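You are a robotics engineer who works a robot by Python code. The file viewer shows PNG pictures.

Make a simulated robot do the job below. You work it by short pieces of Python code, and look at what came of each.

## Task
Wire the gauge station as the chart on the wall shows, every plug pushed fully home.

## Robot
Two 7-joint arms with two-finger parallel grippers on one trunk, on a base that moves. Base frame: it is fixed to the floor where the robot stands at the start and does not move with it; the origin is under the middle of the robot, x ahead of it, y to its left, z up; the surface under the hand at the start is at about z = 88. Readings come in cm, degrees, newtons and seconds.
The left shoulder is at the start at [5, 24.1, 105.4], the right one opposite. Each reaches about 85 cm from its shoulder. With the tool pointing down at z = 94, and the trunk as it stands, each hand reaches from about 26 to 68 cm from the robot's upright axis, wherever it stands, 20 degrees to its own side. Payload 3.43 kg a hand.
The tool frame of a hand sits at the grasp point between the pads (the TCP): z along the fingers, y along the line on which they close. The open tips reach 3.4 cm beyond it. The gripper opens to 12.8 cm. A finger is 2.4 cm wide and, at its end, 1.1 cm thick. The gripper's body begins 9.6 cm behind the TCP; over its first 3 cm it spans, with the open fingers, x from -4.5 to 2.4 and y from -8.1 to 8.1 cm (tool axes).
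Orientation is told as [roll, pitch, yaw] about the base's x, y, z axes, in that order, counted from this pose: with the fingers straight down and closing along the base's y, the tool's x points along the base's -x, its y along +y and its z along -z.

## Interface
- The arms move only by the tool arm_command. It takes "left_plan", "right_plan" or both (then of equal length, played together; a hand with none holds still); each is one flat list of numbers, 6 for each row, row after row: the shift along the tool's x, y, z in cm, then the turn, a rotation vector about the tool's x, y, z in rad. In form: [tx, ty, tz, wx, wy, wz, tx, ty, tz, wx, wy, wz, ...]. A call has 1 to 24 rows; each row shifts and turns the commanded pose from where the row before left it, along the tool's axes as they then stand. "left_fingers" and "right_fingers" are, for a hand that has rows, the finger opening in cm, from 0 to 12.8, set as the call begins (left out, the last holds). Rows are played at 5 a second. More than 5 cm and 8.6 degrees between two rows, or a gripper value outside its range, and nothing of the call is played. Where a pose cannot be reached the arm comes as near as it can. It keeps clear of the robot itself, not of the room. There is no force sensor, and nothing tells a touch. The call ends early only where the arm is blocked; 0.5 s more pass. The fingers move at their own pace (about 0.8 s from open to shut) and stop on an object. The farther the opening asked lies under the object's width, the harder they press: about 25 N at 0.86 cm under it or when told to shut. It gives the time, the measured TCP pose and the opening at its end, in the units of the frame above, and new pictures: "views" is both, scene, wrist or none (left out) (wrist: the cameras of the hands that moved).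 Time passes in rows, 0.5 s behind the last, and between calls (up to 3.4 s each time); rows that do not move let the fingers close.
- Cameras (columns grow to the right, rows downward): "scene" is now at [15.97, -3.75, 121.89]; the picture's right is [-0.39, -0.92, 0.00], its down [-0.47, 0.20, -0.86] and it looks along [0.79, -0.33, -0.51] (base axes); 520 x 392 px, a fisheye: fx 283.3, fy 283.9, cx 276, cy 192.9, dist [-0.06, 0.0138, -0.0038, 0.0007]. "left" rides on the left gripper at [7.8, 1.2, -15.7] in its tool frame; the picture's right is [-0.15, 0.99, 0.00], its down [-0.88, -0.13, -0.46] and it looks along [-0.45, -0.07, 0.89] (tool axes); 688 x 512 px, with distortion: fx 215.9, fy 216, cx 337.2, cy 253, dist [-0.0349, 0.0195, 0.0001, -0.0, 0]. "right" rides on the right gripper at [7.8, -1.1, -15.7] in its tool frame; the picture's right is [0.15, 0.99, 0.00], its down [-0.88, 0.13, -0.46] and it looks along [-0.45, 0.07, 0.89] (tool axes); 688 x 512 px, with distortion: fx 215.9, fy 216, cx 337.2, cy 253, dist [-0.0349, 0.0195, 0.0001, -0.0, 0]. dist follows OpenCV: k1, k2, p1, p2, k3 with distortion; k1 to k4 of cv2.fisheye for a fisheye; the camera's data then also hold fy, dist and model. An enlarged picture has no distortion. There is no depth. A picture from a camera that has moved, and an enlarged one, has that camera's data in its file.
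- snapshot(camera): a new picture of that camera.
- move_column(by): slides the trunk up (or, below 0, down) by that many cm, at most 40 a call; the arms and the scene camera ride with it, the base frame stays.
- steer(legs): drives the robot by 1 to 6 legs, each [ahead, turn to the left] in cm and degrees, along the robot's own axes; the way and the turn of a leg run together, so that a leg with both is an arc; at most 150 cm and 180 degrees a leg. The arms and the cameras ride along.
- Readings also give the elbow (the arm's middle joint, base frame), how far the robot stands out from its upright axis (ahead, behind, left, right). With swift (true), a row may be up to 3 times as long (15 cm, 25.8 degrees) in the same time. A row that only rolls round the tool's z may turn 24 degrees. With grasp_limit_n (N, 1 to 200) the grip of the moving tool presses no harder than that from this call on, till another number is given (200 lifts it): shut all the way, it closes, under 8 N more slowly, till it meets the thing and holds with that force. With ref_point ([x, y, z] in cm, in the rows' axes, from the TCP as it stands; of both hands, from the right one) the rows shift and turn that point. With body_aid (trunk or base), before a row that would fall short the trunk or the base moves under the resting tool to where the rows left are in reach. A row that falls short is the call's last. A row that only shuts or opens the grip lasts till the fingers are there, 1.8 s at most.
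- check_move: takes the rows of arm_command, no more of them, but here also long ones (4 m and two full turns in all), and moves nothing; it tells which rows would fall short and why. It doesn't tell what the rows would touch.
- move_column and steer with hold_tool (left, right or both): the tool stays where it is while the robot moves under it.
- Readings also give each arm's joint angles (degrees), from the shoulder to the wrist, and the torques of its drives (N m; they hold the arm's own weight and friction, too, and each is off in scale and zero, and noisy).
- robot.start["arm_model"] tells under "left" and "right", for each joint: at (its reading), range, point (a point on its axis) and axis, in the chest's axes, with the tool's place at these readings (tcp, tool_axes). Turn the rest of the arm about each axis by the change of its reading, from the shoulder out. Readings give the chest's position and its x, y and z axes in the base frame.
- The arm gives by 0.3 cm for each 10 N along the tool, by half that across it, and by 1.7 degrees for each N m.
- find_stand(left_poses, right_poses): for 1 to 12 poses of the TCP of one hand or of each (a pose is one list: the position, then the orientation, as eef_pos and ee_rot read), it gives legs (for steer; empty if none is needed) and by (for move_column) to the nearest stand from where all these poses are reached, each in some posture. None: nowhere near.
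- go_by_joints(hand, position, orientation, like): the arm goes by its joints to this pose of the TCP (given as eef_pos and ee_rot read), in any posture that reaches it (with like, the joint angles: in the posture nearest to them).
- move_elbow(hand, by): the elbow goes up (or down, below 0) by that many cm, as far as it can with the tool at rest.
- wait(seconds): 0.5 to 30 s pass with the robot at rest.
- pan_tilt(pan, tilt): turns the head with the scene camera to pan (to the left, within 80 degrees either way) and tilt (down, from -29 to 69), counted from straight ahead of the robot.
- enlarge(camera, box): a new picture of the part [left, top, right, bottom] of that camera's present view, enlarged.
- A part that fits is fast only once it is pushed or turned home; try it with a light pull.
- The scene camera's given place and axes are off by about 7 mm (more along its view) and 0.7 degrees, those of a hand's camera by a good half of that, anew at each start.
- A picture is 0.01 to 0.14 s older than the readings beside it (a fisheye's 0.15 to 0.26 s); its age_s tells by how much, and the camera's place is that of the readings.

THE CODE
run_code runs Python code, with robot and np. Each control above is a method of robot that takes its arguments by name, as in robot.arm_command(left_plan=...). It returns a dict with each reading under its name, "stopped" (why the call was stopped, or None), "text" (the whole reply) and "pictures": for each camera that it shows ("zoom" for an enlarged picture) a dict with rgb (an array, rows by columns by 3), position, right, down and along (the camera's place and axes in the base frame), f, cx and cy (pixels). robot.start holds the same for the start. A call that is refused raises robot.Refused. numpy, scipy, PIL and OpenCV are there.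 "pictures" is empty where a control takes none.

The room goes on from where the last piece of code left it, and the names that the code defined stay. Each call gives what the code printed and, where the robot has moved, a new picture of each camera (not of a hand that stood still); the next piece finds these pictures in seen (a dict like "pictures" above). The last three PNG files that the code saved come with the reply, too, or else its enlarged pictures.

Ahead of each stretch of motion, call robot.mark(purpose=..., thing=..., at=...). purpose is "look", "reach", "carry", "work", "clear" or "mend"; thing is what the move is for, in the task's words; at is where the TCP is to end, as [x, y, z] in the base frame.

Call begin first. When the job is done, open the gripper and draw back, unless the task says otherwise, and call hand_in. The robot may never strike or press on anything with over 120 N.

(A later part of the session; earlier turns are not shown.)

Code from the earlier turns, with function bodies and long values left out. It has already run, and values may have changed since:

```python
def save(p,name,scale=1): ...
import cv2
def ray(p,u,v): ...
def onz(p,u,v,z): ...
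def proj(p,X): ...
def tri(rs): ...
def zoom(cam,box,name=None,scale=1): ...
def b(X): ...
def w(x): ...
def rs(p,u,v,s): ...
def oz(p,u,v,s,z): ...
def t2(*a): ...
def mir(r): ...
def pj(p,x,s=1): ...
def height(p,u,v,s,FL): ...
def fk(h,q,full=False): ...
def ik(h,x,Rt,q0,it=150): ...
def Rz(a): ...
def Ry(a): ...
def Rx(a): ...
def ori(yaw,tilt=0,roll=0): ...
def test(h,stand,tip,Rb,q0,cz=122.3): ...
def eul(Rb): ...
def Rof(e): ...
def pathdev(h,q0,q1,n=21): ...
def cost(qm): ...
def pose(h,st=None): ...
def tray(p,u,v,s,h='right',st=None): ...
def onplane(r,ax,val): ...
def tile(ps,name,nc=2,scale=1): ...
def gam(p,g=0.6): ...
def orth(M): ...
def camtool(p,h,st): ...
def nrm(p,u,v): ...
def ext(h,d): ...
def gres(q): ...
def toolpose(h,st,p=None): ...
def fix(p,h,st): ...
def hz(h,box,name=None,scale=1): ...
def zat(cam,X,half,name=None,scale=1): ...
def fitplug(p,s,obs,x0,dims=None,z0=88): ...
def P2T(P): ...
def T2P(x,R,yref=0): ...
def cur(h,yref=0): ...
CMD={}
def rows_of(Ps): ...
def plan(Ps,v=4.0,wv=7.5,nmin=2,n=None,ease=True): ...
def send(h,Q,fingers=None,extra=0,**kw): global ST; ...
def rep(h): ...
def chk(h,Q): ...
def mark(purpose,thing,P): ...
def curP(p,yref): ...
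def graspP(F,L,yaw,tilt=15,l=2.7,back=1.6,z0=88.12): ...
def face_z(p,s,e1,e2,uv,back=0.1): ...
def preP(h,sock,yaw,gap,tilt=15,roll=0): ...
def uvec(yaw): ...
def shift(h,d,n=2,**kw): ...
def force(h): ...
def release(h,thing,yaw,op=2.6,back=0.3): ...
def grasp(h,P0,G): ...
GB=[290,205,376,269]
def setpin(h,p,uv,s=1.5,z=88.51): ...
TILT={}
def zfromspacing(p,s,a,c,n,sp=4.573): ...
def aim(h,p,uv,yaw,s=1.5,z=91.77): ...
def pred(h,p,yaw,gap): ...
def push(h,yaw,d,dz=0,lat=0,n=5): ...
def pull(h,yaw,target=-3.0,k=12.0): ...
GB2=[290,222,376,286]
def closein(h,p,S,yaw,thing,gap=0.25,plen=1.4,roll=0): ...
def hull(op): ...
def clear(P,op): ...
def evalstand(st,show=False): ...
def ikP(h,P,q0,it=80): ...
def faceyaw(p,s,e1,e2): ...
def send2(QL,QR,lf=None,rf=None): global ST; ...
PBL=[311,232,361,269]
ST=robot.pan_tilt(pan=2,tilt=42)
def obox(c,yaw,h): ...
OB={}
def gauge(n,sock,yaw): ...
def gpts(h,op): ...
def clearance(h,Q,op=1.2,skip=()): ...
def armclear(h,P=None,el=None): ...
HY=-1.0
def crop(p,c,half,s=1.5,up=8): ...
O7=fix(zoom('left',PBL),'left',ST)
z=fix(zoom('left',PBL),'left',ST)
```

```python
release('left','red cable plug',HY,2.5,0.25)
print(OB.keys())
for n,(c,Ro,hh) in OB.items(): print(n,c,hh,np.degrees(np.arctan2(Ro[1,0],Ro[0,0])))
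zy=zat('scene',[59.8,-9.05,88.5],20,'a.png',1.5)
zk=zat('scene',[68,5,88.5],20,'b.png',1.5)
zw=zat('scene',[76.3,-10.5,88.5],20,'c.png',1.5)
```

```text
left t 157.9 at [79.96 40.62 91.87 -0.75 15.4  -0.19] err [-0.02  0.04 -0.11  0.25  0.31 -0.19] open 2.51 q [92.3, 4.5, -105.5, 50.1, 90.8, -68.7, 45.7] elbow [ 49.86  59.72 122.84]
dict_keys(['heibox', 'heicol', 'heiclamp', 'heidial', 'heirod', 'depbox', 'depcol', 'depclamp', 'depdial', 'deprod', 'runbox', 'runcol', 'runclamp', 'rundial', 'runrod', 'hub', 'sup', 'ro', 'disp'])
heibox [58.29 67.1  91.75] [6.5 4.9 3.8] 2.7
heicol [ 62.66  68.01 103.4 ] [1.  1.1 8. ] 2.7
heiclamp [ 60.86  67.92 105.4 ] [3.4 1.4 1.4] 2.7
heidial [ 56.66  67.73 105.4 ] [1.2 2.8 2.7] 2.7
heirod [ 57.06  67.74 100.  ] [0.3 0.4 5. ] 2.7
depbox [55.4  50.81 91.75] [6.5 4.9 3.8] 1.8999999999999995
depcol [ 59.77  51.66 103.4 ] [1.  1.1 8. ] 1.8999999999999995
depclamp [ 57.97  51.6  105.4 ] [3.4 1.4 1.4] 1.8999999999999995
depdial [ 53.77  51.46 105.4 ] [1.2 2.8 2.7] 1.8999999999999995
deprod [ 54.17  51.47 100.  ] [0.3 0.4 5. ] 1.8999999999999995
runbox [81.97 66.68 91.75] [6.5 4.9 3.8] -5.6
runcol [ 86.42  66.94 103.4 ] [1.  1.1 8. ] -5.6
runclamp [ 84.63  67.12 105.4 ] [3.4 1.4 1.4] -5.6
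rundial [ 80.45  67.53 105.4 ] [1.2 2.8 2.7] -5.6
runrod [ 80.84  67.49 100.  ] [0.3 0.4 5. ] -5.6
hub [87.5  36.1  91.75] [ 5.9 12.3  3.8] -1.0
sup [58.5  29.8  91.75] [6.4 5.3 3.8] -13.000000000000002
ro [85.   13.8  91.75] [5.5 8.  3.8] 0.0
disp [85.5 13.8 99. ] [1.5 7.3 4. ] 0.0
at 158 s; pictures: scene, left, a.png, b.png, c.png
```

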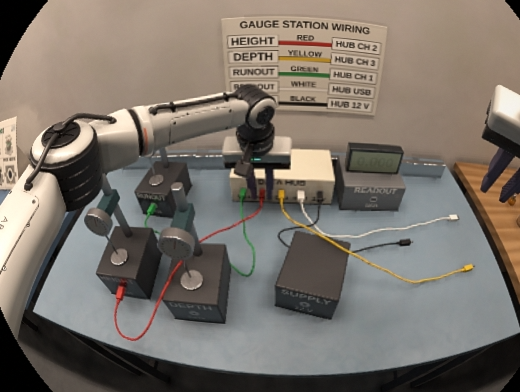

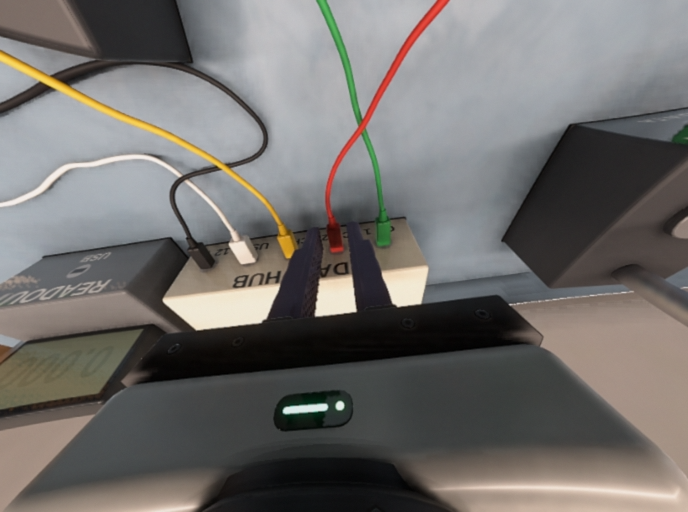

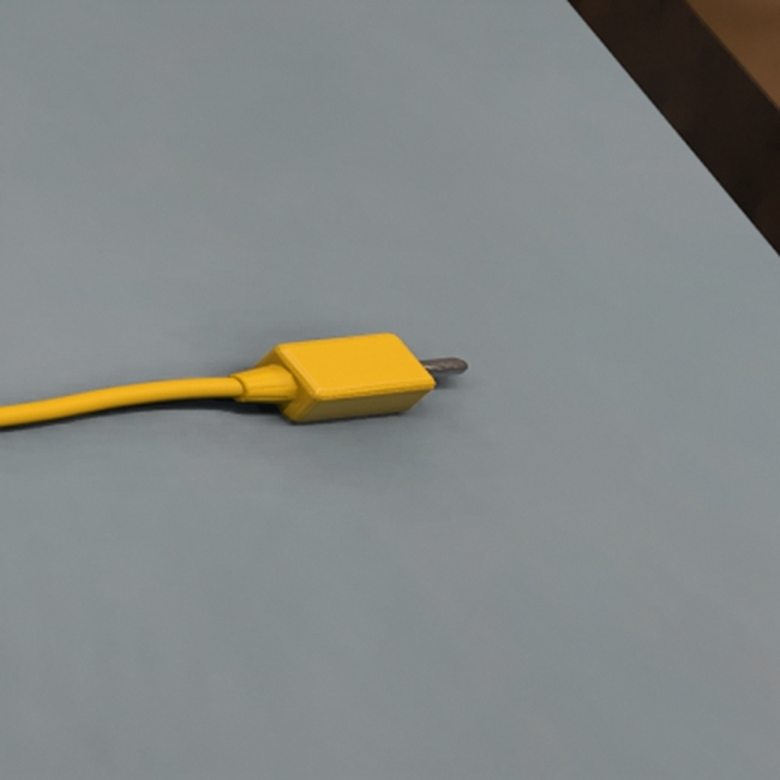

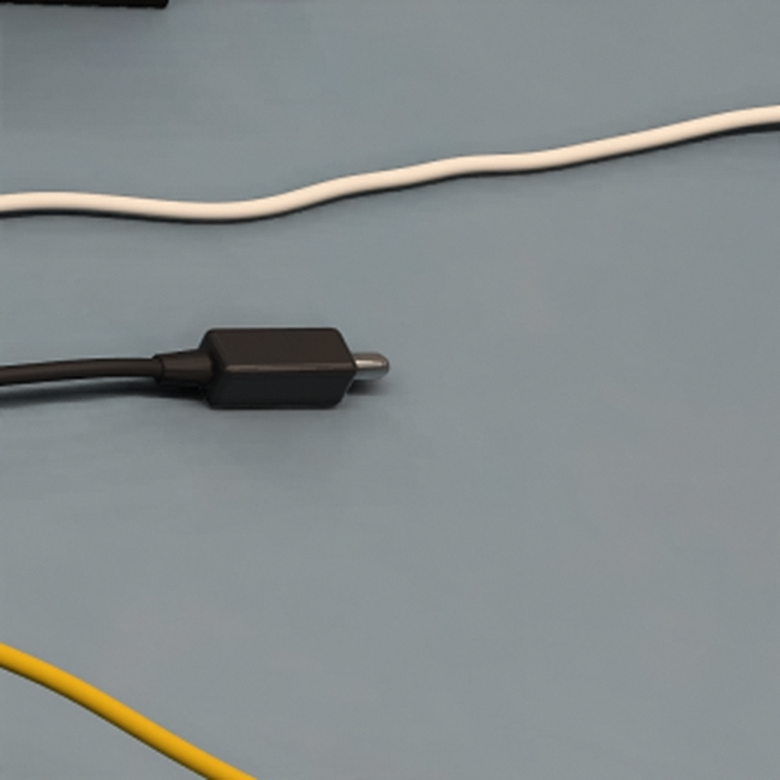

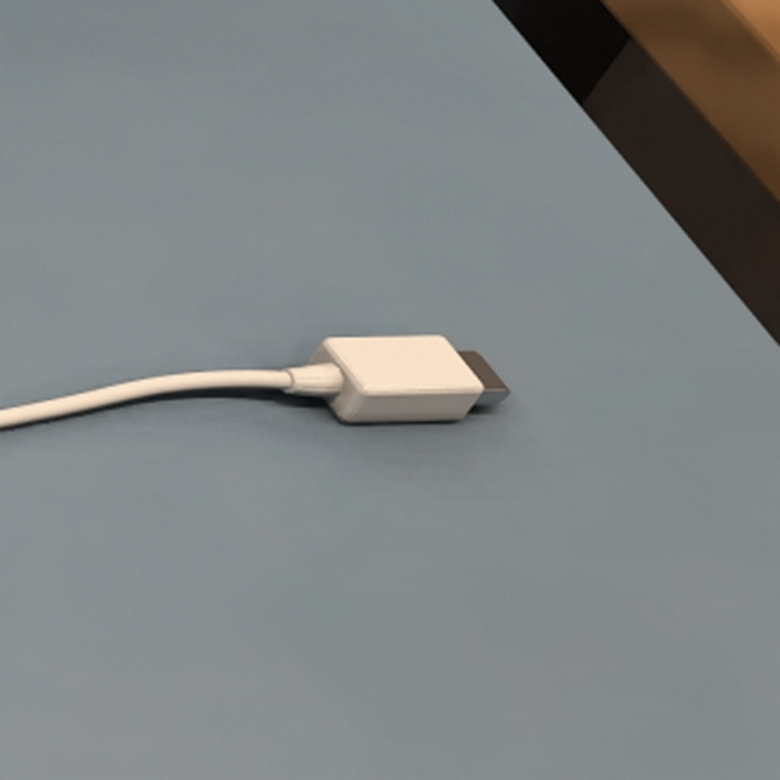

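```python
fy=fitplug(zy,1.5,[(1,1,1,(395,334)),(1,-1,1,(437,383)),(-1,1,1,(276,345)),(-1,-1,1,(316,397)),(-1,-1,0,(292,424)),(1,-1,0,(405,413)),('pin',(467,365)),('rel',(238,388))],[59.8,-9,-82,2.7,1.2,1,1.4]);print(fy)
fk_=fitplug(zk,1.5,[(1,1,1,(342,327)),(1,-1,1,(359,366)),(-1,1,1,(207,328)),(-1,-1,1,(222,367)),(-1,-1,0,(212,409)),(1,-1,0,(341,408)),('pin',(389,363)),('rel',(160,369))],[68,5,-85,2.7,1.2,1,1.0]);print(fk_)
fw=fitplug(zw,1.5,[(1,1,1,(442,335)),(1,-1,1,(485,391)),(-1,1,1,(324,337)),(-1,-1,1,(364,393)),(-1,-1,0,(342,423)),(1,-1,0,(462,421)),('pin',(494,372)),('rel',(288,380))],[76,-10,-90,2.7,1.6,1,1.0]);print(fw)
qR=np.array(ST['right_joint angles']); qL=np.array(ST['left_joint angles'])
print(cur('right',-36),cur('left',0))
G=graspP(59.8,-9.05,-82); A=G.copy(); A[2]+=3.5
QR=plan([cur('right',-36),[56.5,-3,107,-62,22,0],A],v=3.5,wv=7)
print(len(QR)); chk('right',QR)
q=qR
for P in QR[::2]:
    q,e,mg,el=ikP('right',P,q); print(np.round(P),np.round(q),e,mg,np.round(el))
for P in [[60,0,97,-60,15,0],[50,15,100,-30,15,0],[45,30,100,-10,15,0],[45,45,95,2,15,0],[45.5,50.5,92,2,15,0],[47.5,50.5,92,2,15,0]]:
    q,e,mg,el=ikP('right',np.array(P,float),q); print(np.round(P),np.round(q),e,mg,np.round(el))
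print([ (j['range']) for j in robot.start['arm_model']['right']['joints']] if 'joints' in robot.start['arm_model']['right'] else robot.start['arm_model']['right'])
```

```text
(array([ 59.47,  -8.88, -81.5 ,   2.67,   1.19,   1.08,   1.53]), np.float64(3.3))
(array([ 68.12,   7.01, -86.22,   2.73,   1.02,   1.27,   1.01]), np.float64(5.2))
(array([ 76.07, -11.  , -85.67,   2.7 ,   1.64,   1.  ,   0.96]), np.float64(4.0))
[ 55.61   4.05 116.05 -36.35  31.9   -0.08] [79.96 40.62 91.87 -0.75 15.4  -0.19]
11
10 rows: every row is in reach
[ 56.   4. 116. -36.  32.  -0.] [ 139.   59. -107.  129.   94. -102.  100.] 3.286278266902328e-14 12.763593117006735 [ 32. -15. 135.]
[ 56.   1. 113. -46.  28.  -0.] [ 136.   61. -110.  126.   92. -103.  105.] 2.3733686510487788e-14 12.1027909587649 [ 32. -15. 134.]
[ 56.  -2. 109. -59.  23.  -0.] [ 128.   65. -111.  121.   88. -102.  111.] 2.6013860244611072e-14 12.536413304642352 [ 32. -16. 131.]
[ 57.  -5. 103. -70.  19.   0.] [ 114.   68. -107.  115.   83.  -99.  115.] 1.6935681340219978e-14 15.617887747811267 [ 32. -17. 127.]
[ 59.  -8.  96. -78.  16.   0.] [ 100.   69. -102.  108.   78.  -94.  117.] 1.4565451166742732e-14 21.06712083508957 [ 33. -17. 124.]
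[ 60.  -9.  92. -82.  15.   0.] [ 90.  68. -97. 102.  75. -90. 118.] 3.16949665185151e-14 25.43966287704579 [ 33. -17. 122.]
[ 60   0  97 -60  15   0] [ 100.   62. -100.  112.   80.  -92.  110.] 3.606552113208404e-14 22.952767313896672 [ 36. -16. 125.]
[ 50  15 100 -30  15   0] [ 112.   49. -103.  137.   89.  -89.  118.] 1.853093260821679e-14 6.713606132497063 [ 40. -11. 130.]
[ 45  30 100 -10  15   0] [ 116.   17. -101.  133.   94.  -80.  125.] 3.9011163513179554e-14 10.993153254107654 [ 47.   4. 135.]
[45 45 95  2 15  0] [ 102.   -9. -100.  109.   84.  -82.  117.] 5.34184322127253e-14 13.925138799983955 [ 49.  18. 128.]
[46. 50. 92.  2. 15.  0.] [ 91. -18. -98.  95.  77. -87. 113.] 3.4164221040720855e-14 5.391634284773033 [ 48.  22. 123.]
[48. 50. 92.  2. 15.  0.] [ 91. -16. -98.  93.  76. -86. 109.] 5.069206857735796e-14 6.573660873847643 [ 49.  22. 122.]
{'at': [115.83, 5.9, 70.44, 96.63, 61.93, 101.95, 69.97], 'range': [[-66.0, 170.0], [-23.0, 147.0], [-147.0, 147.0], [2.0, 144.0], [-164.0, 164.0], [-115.0, 115.0], [-172.0, 172.0]], 'point': [[5.0, -17.67, 0.0], [5.0, -24.11, 0.0], [13.33, -25.07, 4.03], [32.29, -29.17, 13.95], [30.8, -38.42, 16.86], [23.97, -57.17, 21.09], [23.97, -57.17, 15.59]], 'axis': [[0.0, -1.0, 0.0], [0.4357, 0.0, -0.9001], [0.8953, -0.1027, 0.4334], [0.3796, -0.333, -0.8632], [-0.3348, -0.9192, 0.2073], [0.9396, -0.3423, 0.0001], [0.0, -0.0003, -1.0]], 'slides': [False, False, False, False, False, False, False], 'tcp': [23.97, -57.18, -2.51], 'tool_axes': [[-1.0, -0.0002, 0.0], [-0.0002, 1.0, -0.0003], [0.0, -0.0003, -1.0]]}
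at 158 s; pictures: scene
```

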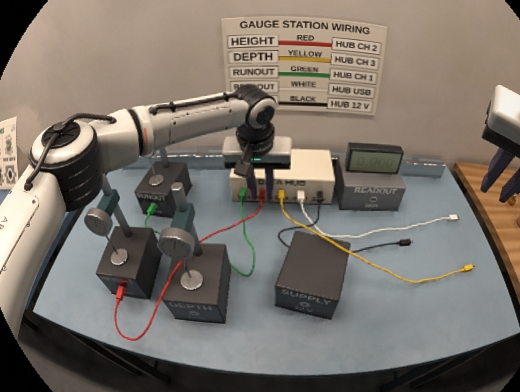

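```python
P0=CMD['left'].copy()
WL=[P0,P0+np.r_[-0.6,0,4,0,0,0],[76,42,106,2,22,0],[70,50,116.5,10,31,0],[62,66,118,22,33,0],[56,80,117,30,32,0]]
QL=plan(WL,v=4.3,wv=7); print(len(QL)); chk('left',QL); clearance('left',QL[1:],2.5)
q=qL
for P in QL[::2]:
    q,e,mg,el=ikP('left',P,q); print(np.round(P),np.round(q),round(e,3),round(mg,1),np.round(el)); armclear('left',P,el)
G=graspP(59.7,-9.0,-82); A=G.copy(); A[2]+=3.5
QR=plan([cur('right',-36),[56.5,-3,107,-62,22,0],A],n=len(QL)-1); chk('right',QR)
```

```text
17
16 rows: every row is in reach
  clear hub (0.8, [80.0, 41.0, 94.0, -1.0, 15.0, 0.0])
[80. 41. 92. -1. 15.  0.] [ 87.   5. -93.  50.  79. -75.  45.] 0.0 28.2 [ 50.  60. 120.]
  arm clear {'depcol': np.float64(3.6)} wrist [ 72.94  40.71 118.05] elbow [ 50.    59.99 120.43]
[79. 41. 98. -1. 16.  0.] [ 93.   8. -91.  57.  81. -80.  48.] 0.0 31.3 [ 50.  62. 124.]
  arm clear {} wrist [ 71.5   40.78 124.31] elbow [ 49.91  61.7  123.66]
[ 76.  42. 106.   2.  22.   0.] [103.  16. -94.  75.  83. -82.  61.] 0.0 32.7 [ 48.  66. 129.]
  arm clear {} wrist [ 65.88  41.65 131.05] elbow [ 48.48  66.07 128.94]
[ 73.  45. 113.   6.  28.   0.] [114.  24. -97.  89.  86. -84.  70.] 0.0 30.8 [ 45.  70. 134.]
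  arm clear {} wrist [ 60.42  44.2  136.82] elbow [ 45.46  70.12 134.01]
[ 69.  52. 117.  11.  31.   0.] [123.  35. -99. 102.  88. -87.  76.] 0.0 27.9 [ 41.  75. 137.]
  arm clear {} wrist [ 55.24  48.82 139.87] elbow [ 41.24  75.21 136.52]
[ 65.  59. 118.  17.  33.   0.] [ 128.   48. -101.  112.   88.  -91.   79.] 0.0 23.9 [ 37.  81. 136.]
  arm clear {} wrist [ 51.29  54.8  140.47] elbow [ 36.61  80.6  135.78]
[ 62.  67. 118.  23.  33.   0.] [ 131.   61. -100.  119.   87.  -96.   76.] 0.0 18.8 [ 32.  85. 133.]
  arm clear {} wrist [ 48.05  61.18 140.64] elbow [ 31.61  85.15 133.  ]
[ 58.  75. 118.  27.  33.   0.] [ 131.   75.  -97.  122.   85. -102.   69.] 0.0 13.3 [ 27.  88. 129.]
  arm clear {} wrist [ 45.26  67.91 140.36] elbow [ 26.56  88.32 128.64]
[ 56.  80. 117.  30.  32.   0.] [ 125.   83.  -90.  121.   82. -105.   62.] 0.0 10.4 [ 23.  89. 125.]
  arm clear {} wrist [ 43.61  72.85 139.9 ] elbow [ 23.19  89.49 125.43]
16 rows: every row is in reach
at 158 s; pictures: scene
```

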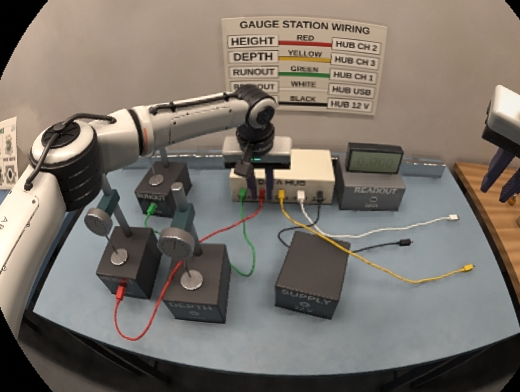

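```python
WL=[P0,P0+np.r_[-0.6,0,4,0,0,0],[76,42,106,2,22,0],[70,50,116.5,10,31,0],[63,65,118,21,33,0],[58,77,117.5,27,32,0]]
QL=plan(WL,v=4.3,wv=7)
QR=plan([cur('right',-36),[56.5,-3,107,-62,22,0],A],n=len(QL)-1)
mark('reach','yellow cable free plug',G)
send2(QL,QR,None,2.8)
z=zat('right',[59.7,-9,88.5],35,'a.png',1.5)
```

```text
left t 161.9 at [ 58.12  77.19 117.32  26.65  32.    -0.08] err [ 0.12  0.19 -0.18 -0.35  0.   -0.08] open 2.51 q [133.8, 78.5, -101.0, 120.5, 83.9, -100.2, 63.2] elbow [ 24.71  88.91 127.84]
right t 161.9 at [ 59.71  -8.73  91.91 -82.02  15.1    0.29] err [ 0.05  0.02 -0.01 -0.02  0.1   0.29] open 2.79 q [98.8, 67.3, -109.2, 102.6, 77.4, -85.5, 119.2] elbow [ 33.56 -17.09 124.07]
at 162 s; pictures: scene, right, left, a.png
```

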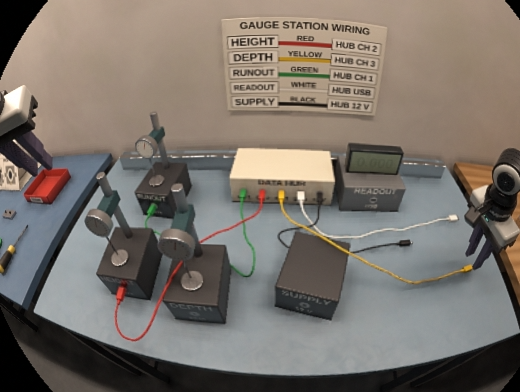

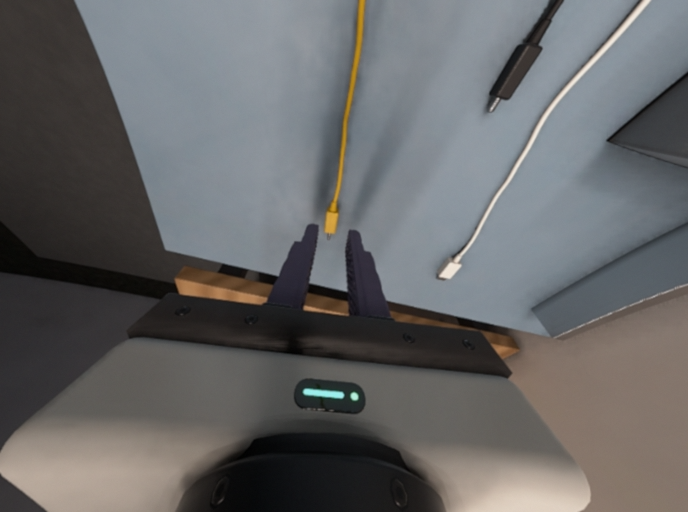

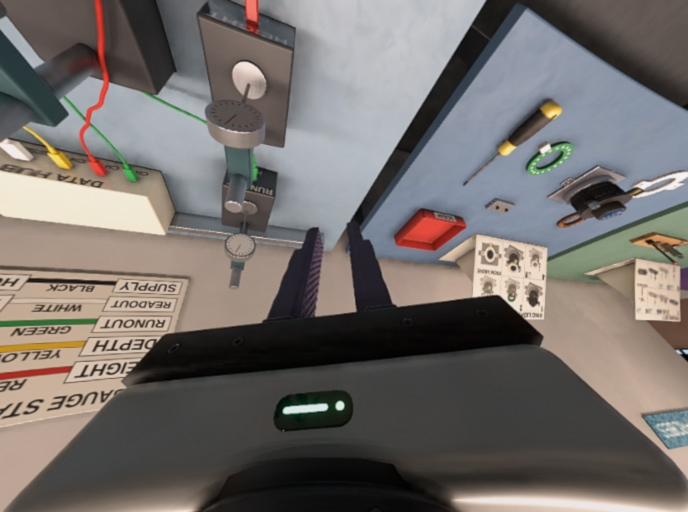

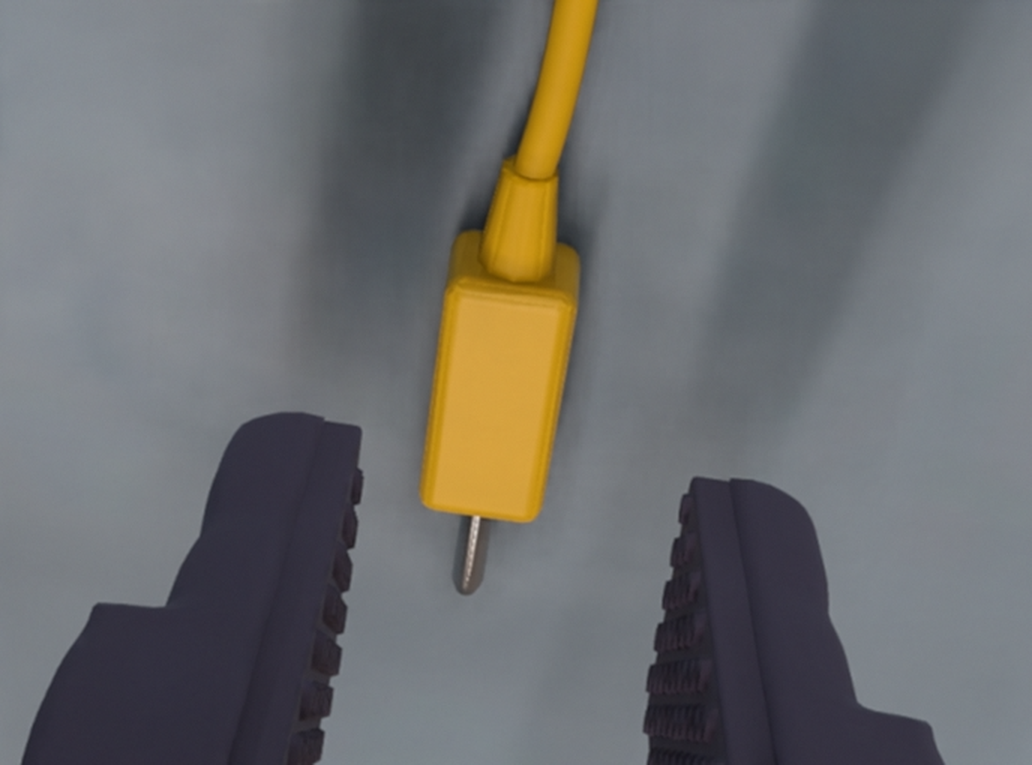

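```python
f,res=fitplug(z,1.5,[(1,-1,1,(419,507)),(1,1,1,(540,524)),(-1,-1,1,(446,282)),(-1,1,1,(577,300)),(-1,-1,0,(456,228)),(-1,1,0,(582,247)),('pin',(466,595)),('rel',(533,168))],[59.7,-9,-82,2.7,1.2,1,1.4]);print(f,res)
print(G)
if res<8 and abs(f[0]-59.7)<.7 and abs(f[1]+9)<.7:
    G=graspP(f[0],f[1],f[2]); print(G); mark('reach','yellow cable free plug',G)
    grasp('right',curP(z,-82),G)
    z=fix(zoom('right',GB),'right',ST); save(gam(z,.7),'a.png',1.5)
```

```text
[ 59.52  -8.96 -81.92   2.7    1.25   1.     1.47] 3.0
[ 59.67  -8.75  88.42 -82.    15.     0.  ]
[ 59.48  -8.72  88.42 -81.92  15.     0.  ]
right t 163.2 at [ 59.37  -8.66  88.32 -81.6   15.1   -0.39] err [-0.12  0.05 -0.1   0.31  0.1  -0.39] open 2.79 q [94.5, 66.5, -110.2, 101.6, 75.2, -81.5, 120.0] elbow [ 33.95 -17.27 123.18]
right t 163.9 at [ 59.37  -8.66  88.31 -81.6   15.1   -0.39] err [-0.11  0.06 -0.11  0.31  0.1  -0.39] open 1.19 q [94.5, 66.5, -110.2, 101.6, 75.1, -81.4, 120.0] elbow [ 33.95 -17.27 123.18]
at 164 s; pictures: scene, right, a.png
```

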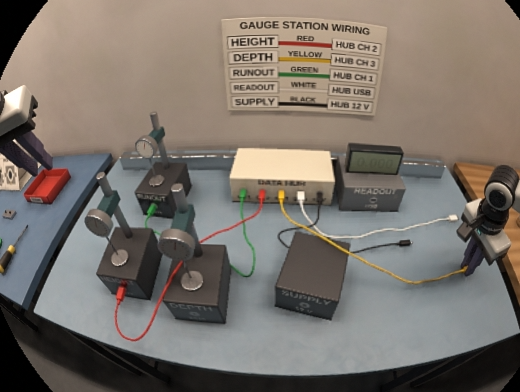

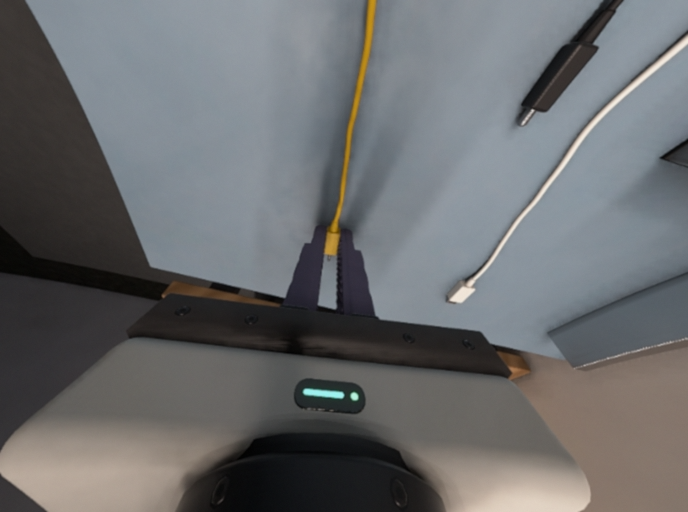

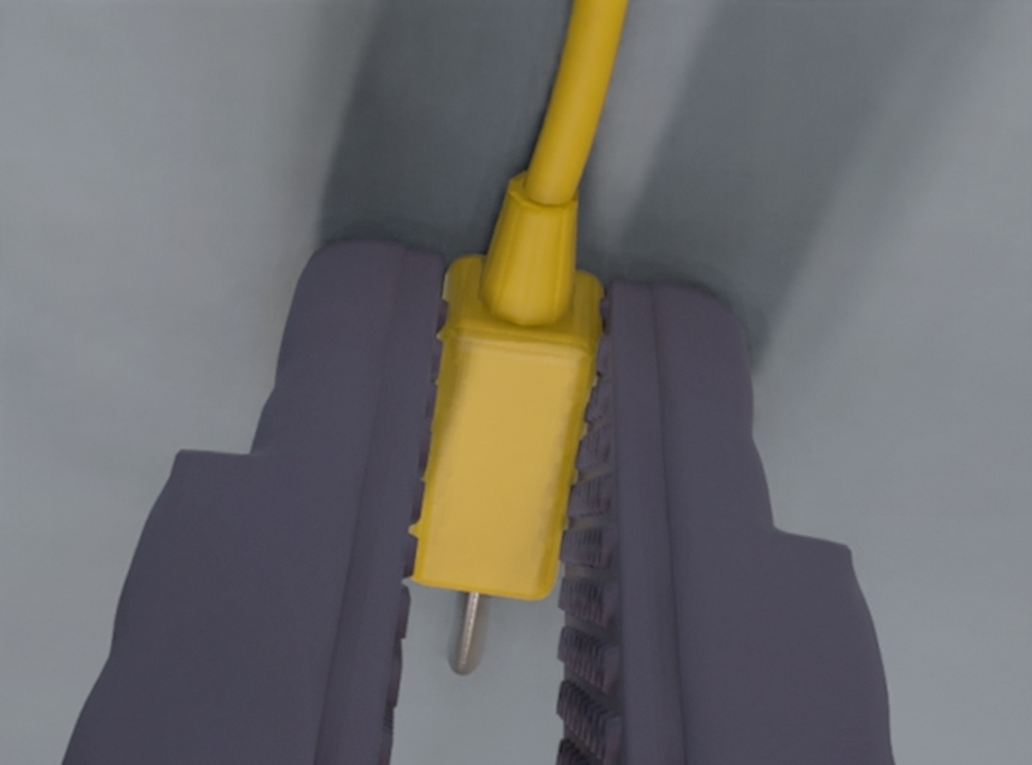

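```python
setpin('right',z,(464,671))
zs=zat('scene',[49,50.6,91.8],42,'b.png',1.5)
DS=np.array([49.0,50.6,91.77]); DY=1.9
PRE=preP('right',DS,DY,1.1,TILT['right']); print(PRE, pj(zs,DS,1.5))
P0=cur('right',-82)
WR=[P0,P0+np.r_[0,0.8,4,0,0,0],[59,0,101,-66,15,0],[57,13,105,-42,15,0],[52.5,28,106,-15,15,0],[47,40,104.5,5,15,0],[45.2,45,101,8,15,0]]
QR=plan(WR,v=3.6,wv=7); chk('right',QR); clearance('right',QR,1.2)
q=np.array(ST['right_joint angles'])
for P in list(QR[::2])+[PRE]:
    q,e,mg,el=ikP('right',P,q); print(np.round(P),np.round(q),round(e,3),round(mg,1),np.round(el))
```

```text
pin in tool [-2.94  0.02  4.05] tilt 14.97963552636606
[44.89 50.45 91.64  1.9  14.98  0.  ] [[436.72 332.53]]
20 rows: every row is in reach
[ 59.  -9.  88. -82.  15.  -0.] [ 84.  67. -96. 102.  72. -86. 119.] 0.0 29.0 [ 33. -17. 120.]
[ 59.  -7.  93. -81.  15.  -0.] [ 91.  67. -97. 104.  76. -92. 119.] 0.0 22.8 [ 34. -17. 122.]
[ 59.  -3.  99. -73.  15.  -0.] [ 104.   64. -103.  110.   83.  -95.  117.] 0.0 19.7 [ 35. -16. 126.]
[ 59.   3. 102. -61.  15.   0.] [ 113.   58. -106.  114.   89.  -95.  115.] 0.0 20.0 [ 36. -15. 129.]
[ 58.   9. 104. -49.  15.   0.] [ 118.   51. -107.  118.   94.  -93.  114.] 0.0 22.2 [ 39. -12. 132.]
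[ 56.  16. 105. -37.  15.   0.] [ 120.   42. -105.  120.   98.  -90.  112.] 0.0 23.8 [ 41.  -8. 134.]
[ 54.  22. 106. -25.  15.   0.] [ 121.   32. -103.  121.  100.  -86.  111.] 0.0 23.1 [ 43.  -4. 136.]
[ 52.  29. 106. -13.  15.   0.] [ 121.   22. -100.  120.  102.  -83.  108.] 0.0 24.2 [ 45.   1. 137.]
[ 49.  35. 105.  -1.  15.   0.] [120.  12. -97. 118. 102. -81. 106.] 0.0 26.0 [ 46.   6. 137.]
[ 46.  41. 104.   6.  15.   0.] [118.   1. -95. 113. 100. -79. 105.] 0.0 24.1 [ 47.  12. 137.]
[ 45.  45. 101.   8.  15.   0.] [114.  -6. -96. 109.  95. -79. 108.] 0.0 16.6 [ 48.  16. 134.]
[45. 50. 92.  2. 15.  0.] [ 91. -18. -99.  96.  76. -87. 114.] 0.0 5.1 [ 48.  22. 122.]
at 164 s; pictures: scene, b.png
```

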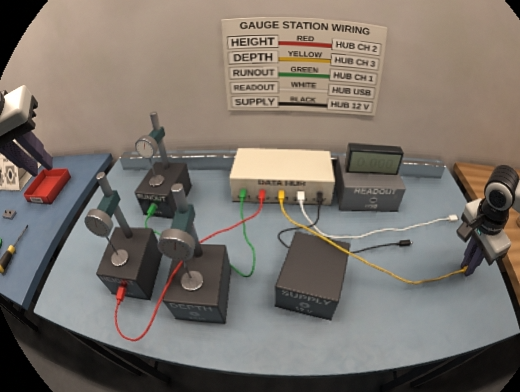

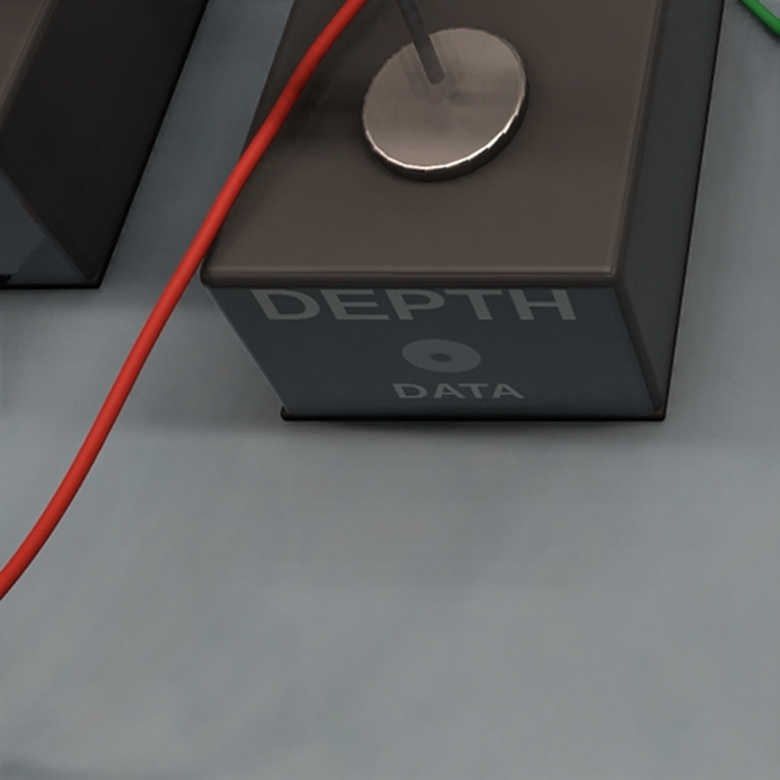

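```python
print(oz(zs,280,419,1.5,88),oz(zs,666,419,1.5,88),face_z(zs,1.5,(280,419),(666,419),(441,357)))
mark('carry','yellow cable plug to DEPTH gauge',PRE)
send('right',QR); print(force('right'))
```

```text
[48.16 55.33 88.  ] [48.63 45.24 88.  ] [48.49 50.38 91.58]
right t 168.4 at [ 45.47  44.88 101.2    7.61  15.3    0.39] err [ 0.27 -0.12  0.2  -0.39  0.3   0.39] open 1.18 q [108.2, -5.5, -92.1, 109.6, 91.2, -84.7, 108.5] elbow [ 48.85  15.8  131.57]
[0.82 1.11 0.27]
at 168 s; pictures: scene, right
```

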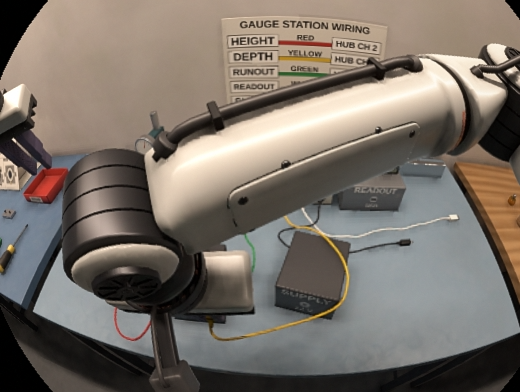

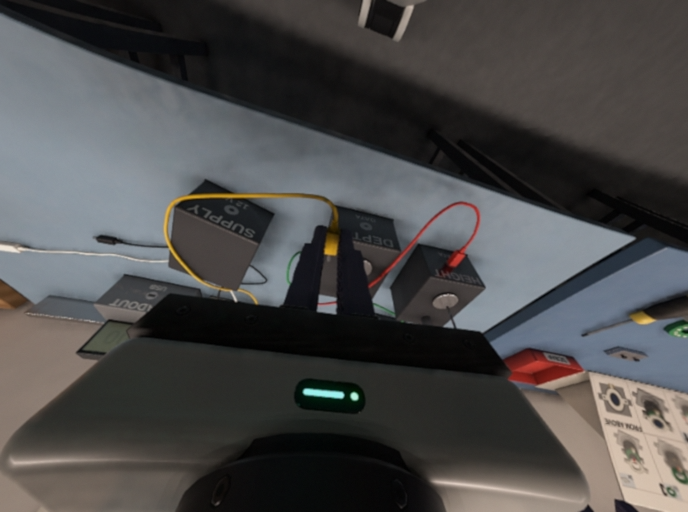

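```python
ps=zoom('scene',[195,185,375,365],'a.png',1.5)
pr=fix(zoom('right',[150,160,365,320],'b.png',1.5),'right',ST)
def ymask(p):
    hsv=cv2.cvtColor(p['rgb'],cv2.COLOR_RGB2HSV); return (hsv[...,0]>15)&(hsv[...,0]<32)&(hsv[...,1]>120)&(hsv[...,2]>70)
def carve(pics,masks,lo,hi,step=0.25,dil=5):
    g=np.mgrid[lo[0]:hi[0]:step,lo[1]:hi[1]:step,lo[2]:hi[2]:step].reshape(3,-1).T; ok=np.ones(len(g),bool)
    for p,m in zip(pics,masks):
        m=cv2.dilate(m.astype(np.uint8),np.ones((dil,dil),np.uint8)); uv=np.round(pj(p,g)).astype(int); H,W=m.shape
        ins=(uv[:,0]>=0)&(uv[:,0]<W)&(uv[:,1]>=0)&(uv[:,1]<H); v=np.zeros(len(g),bool); v[ins]=m[uv[ins,1],uv[ins,0]]>0; ok&=v
    return g[ok]
X=carve([ps,pr],[ymask(ps),ymask(pr)],[38,18,88],[80,52,104],0.3,3); print(len(X))
for Fv in np.arange(40,78,2):
    s=X[(abs(X[:,0]-Fv)<1)]
    if len(s): print(Fv,len(s),s.min(0)[1:],s.max(0)[1:],s.mean(0)[1:])
```

```text
1693
40 26 [ 40.2 103. ] [ 43.2 103.9] [ 41.76 103.47]
42 198 [ 34.2 100.3] [ 44.7 103.9] [ 39.31 102.4 ]
44 272 [31.2 98.5] [ 45.  103.9] [ 34.71 101.33]
46 116 [29.7 97.6] [ 34.5 101.8] [31.57 99.61]
48 18 [27.6 95.5] [30.3 98.2] [28.98 96.98]
50 16 [25.5 93.1] [27.  95.8] [26.08 94.58]
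52 117 [24.  90.1] [25.8 95.2] [24.75 92.94]
54 162 [23.1 88. ] [24.6 95.8] [23.85 91.41]
56 76 [22.8 88. ] [24.9 97. ] [23.91 94.92]
58 67 [23.7 94.9] [25.5 97. ] [24.44 95.97]
60 80 [24.  95.2] [26.7 97.3] [25.37 96.29]
62 93 [24.9 95.2] [28.2 97.6] [26.59 96.5 ]
64 73 [26.1 95.5] [30.  97.3] [28.14 96.47]
66 86 [28.5 94.9] [33.  96.4] [30.47 95.69]
68 74 [30.  93.1] [34.2 95.2] [32.32 94.13]
70 55 [32.7 92.2] [35.1 93.7] [34.   92.91]
72 54 [34.2 91.3] [35.4 93.4] [34.91 92.3 ]
74 4 [34.8 91.3] [35.1 91.9] [34.95 91.6 ]
at 168 s; pictures: a.png, b.png
```

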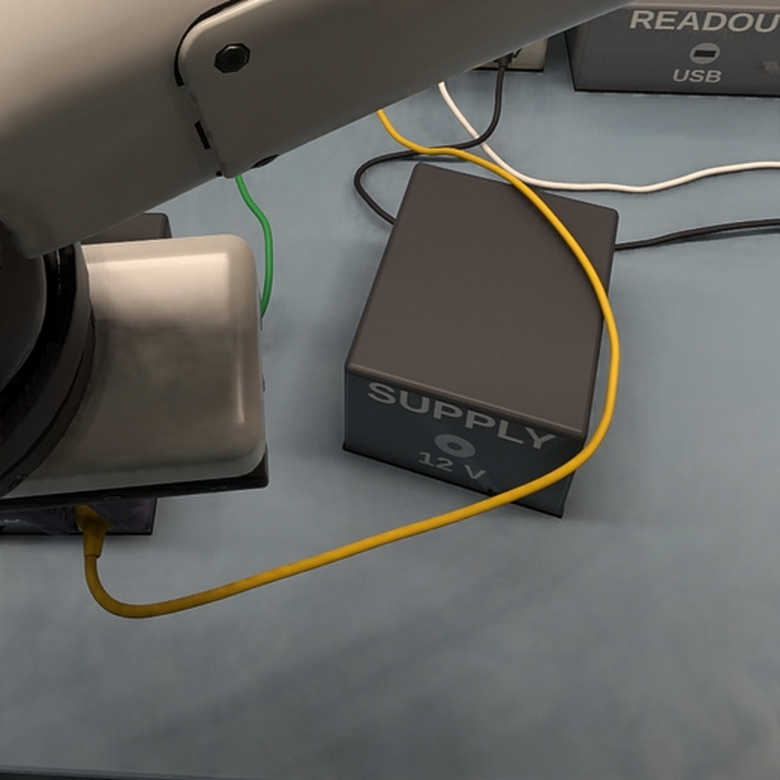

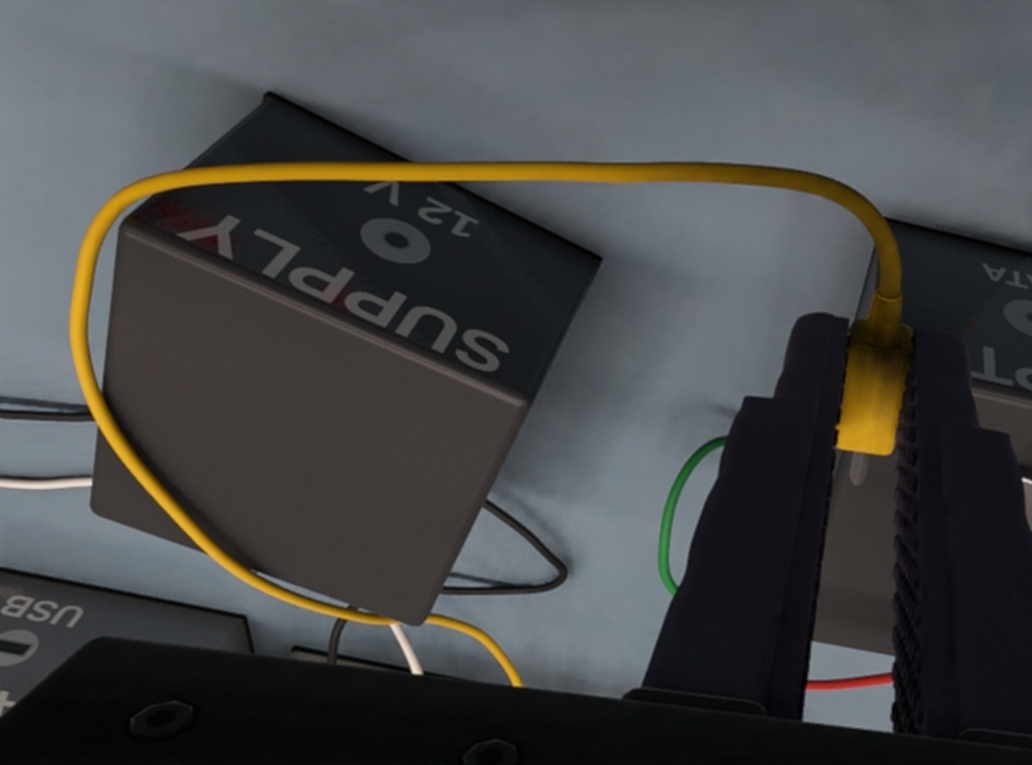

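```python
P0=CMD['right'].copy()
WR=[P0,[46.3,44,107,7,15,0],[46.5,45,112,5,16,0],[45.3,50,113,3,17,0]]
QR=plan(WR,v=3.0,wv=7); chk('right',QR); clearance('right',QR,1.2)
q=np.array(ST['right_joint angles'])
for P in list(QR[::2])+[QR[-1],PRE]:
    q,e,mg,el=ikP('right',P,q); print(np.round(P),np.round(q),round(e,3),round(mg,1),np.round(el))
Q2=np.r_[QR,plan([QR[-1],[44.2,50.5,100,2,15,0],PRE],v=3.5)[1:]]; chk('right',Q2); clearance('right',Q2,1.2)
z=fix(zoom('right',GB),'right',ST); save(gam(z,.7),'a.png',1.5)
```

```text
7 rows: every row is in reach
[ 45.  45. 101.   8.  15.   0.] [113.  -6. -95. 109.  95. -80. 108.] 0.0 16.7 [ 48.  16. 134.]
[ 46.  44. 105.   7.  15.   0.] [119.  -3. -93. 108. 102. -80. 103.] 0.0 19.9 [ 47.  15. 137.]
[ 46.  44. 111.   6.  16.   0.] [126.  -3. -90. 103. 109. -84. 100.] 0.0 20.3 [ 45.  14. 140.]
[ 46.  49. 113.   3.  17.   0.] [129. -11. -88.  92. 112. -86. 101.] 0.0 11.7 [ 43.  19. 141.]
[ 45.  50. 113.   3.  17.   0.] [130. -13. -88.  90. 112. -86. 101.] 0.0 9.6 [ 42.  20. 141.]
[45. 50. 92.  2. 15.  0.] [ 91. -18. -99.  96.  77. -87. 114.] 0.0 5.0 [ 48.  22. 123.]
15 rows: every row is in reach
  clear depbox (2.9, [45.0, 50.0, 92.0, 2.0, 15.0, 0.0])
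at 168 s; pictures: scene, a.png
```

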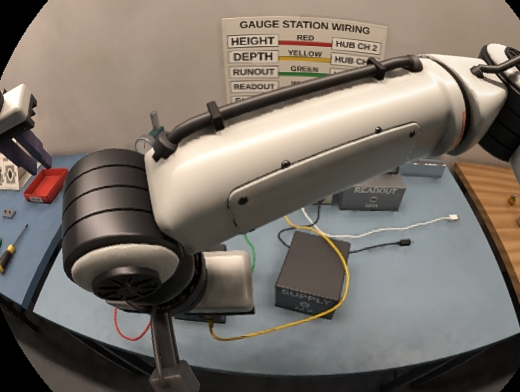

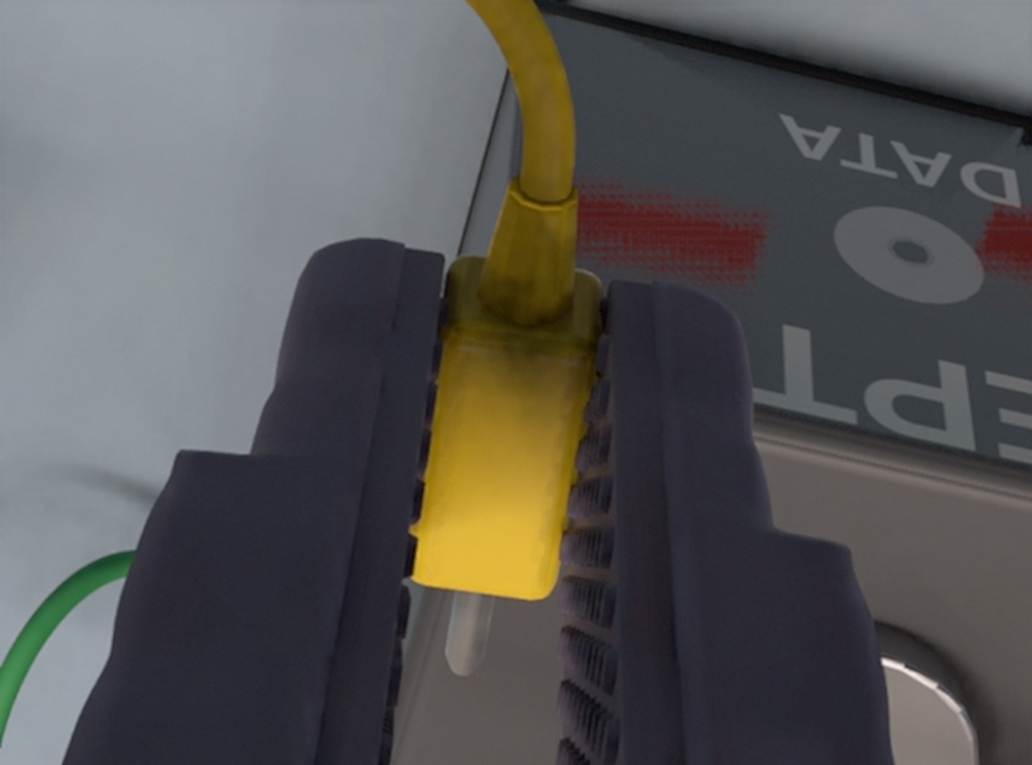

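```python
print('socket',oz(z,909,251,1.5,91.77),'yaw',faceyaw(z,1.5,(560,3),(1030,118)))
mark('carry','yellow cable, lift it over the corner of SUPPLY',QR[-1])
send('right',QR); print(force('right'))
pr=fix(zoom('right',[150,130,420,330],'b.png',1.5),'right',ST)
```

```text
socket [49.22 50.49 91.77] yaw 1.7192704536139631
right t 170.1 at [ 45.39  49.87 113.48   2.76  17.3    0.19] err [ 0.09 -0.13  0.48 -0.24  0.3   0.19] open 1.18 q [120.5, -13.9, -80.3, 90.1, 102.7, -95.5, 103.9] elbow [ 44.84  20.32 137.33]
[1.24 0.19 0.39]
at 170 s; pictures: scene, right, b.png
```

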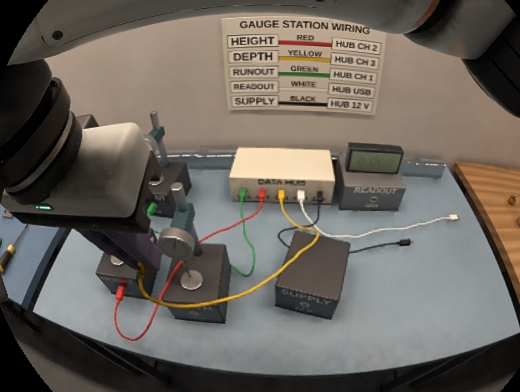

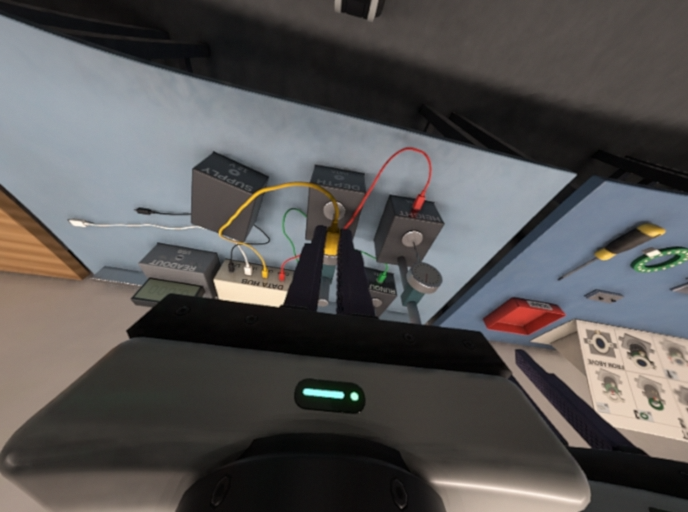

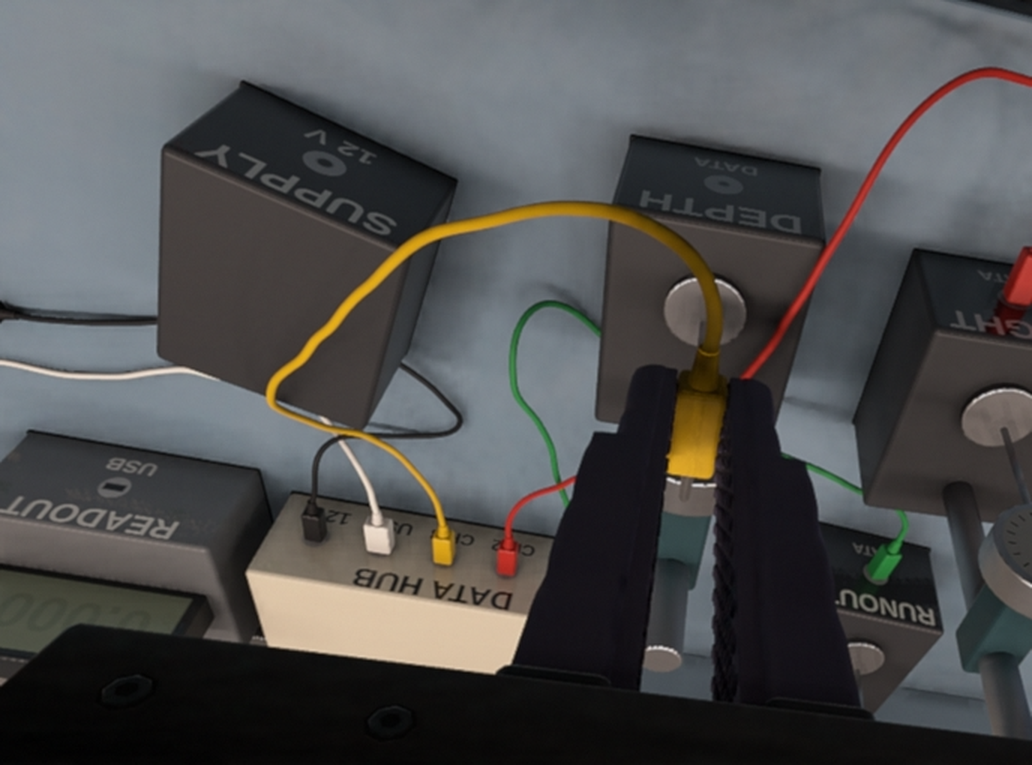

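```python
print('SUPPLY',oz(pr,324,163,1.5,91.77),faceyaw(pr,1.5,(245,82),(458,180)),face_z(pr,1.5,(245,82),(458,180),(324,163)))
print('DEPTH',oz(pr,725,185,1.5,91.77),faceyaw(pr,1.5,(631,135),(820,167)))
DS=np.array([49.15,50.5,91.77]); DY=1.8
PRE=preP('right',DS,DY,1.1,TILT['right'])
QR=plan([CMD['right'],[44.3,50.5,103,2,15,0],PRE+np.r_[-0.4,0,2.5,0,0,0],PRE],v=3.3); chk('right',QR)
mark('carry','yellow cable plug to DEPTH gauge',PRE)
send('right',QR); print(force('right'))
z=fix(zoom('right',GB2),'right',ST); save(gam(z,.7),'a.png',1.5)
```

```text
SUPPLY [52.27 31.31 91.77] -15.572371340612614 [52.32 31.27 91.67]
DEPTH [49.2  50.56 91.77] 2.485906751304857
8 rows: every row is in reach
right t 172.3 at [45.25 50.36 91.89  1.65 15.    0.19] err [ 0.2   0.01  0.25 -0.15  0.02  0.19] open 1.18 q [93.4, -17.6, -99.1, 96.0, 78.1, -85.4, 114.0] elbow [ 48.18  22.38 123.29]
[ 0.87 -0.51  0.23]
at 172 s; pictures: scene, right, a.png
```

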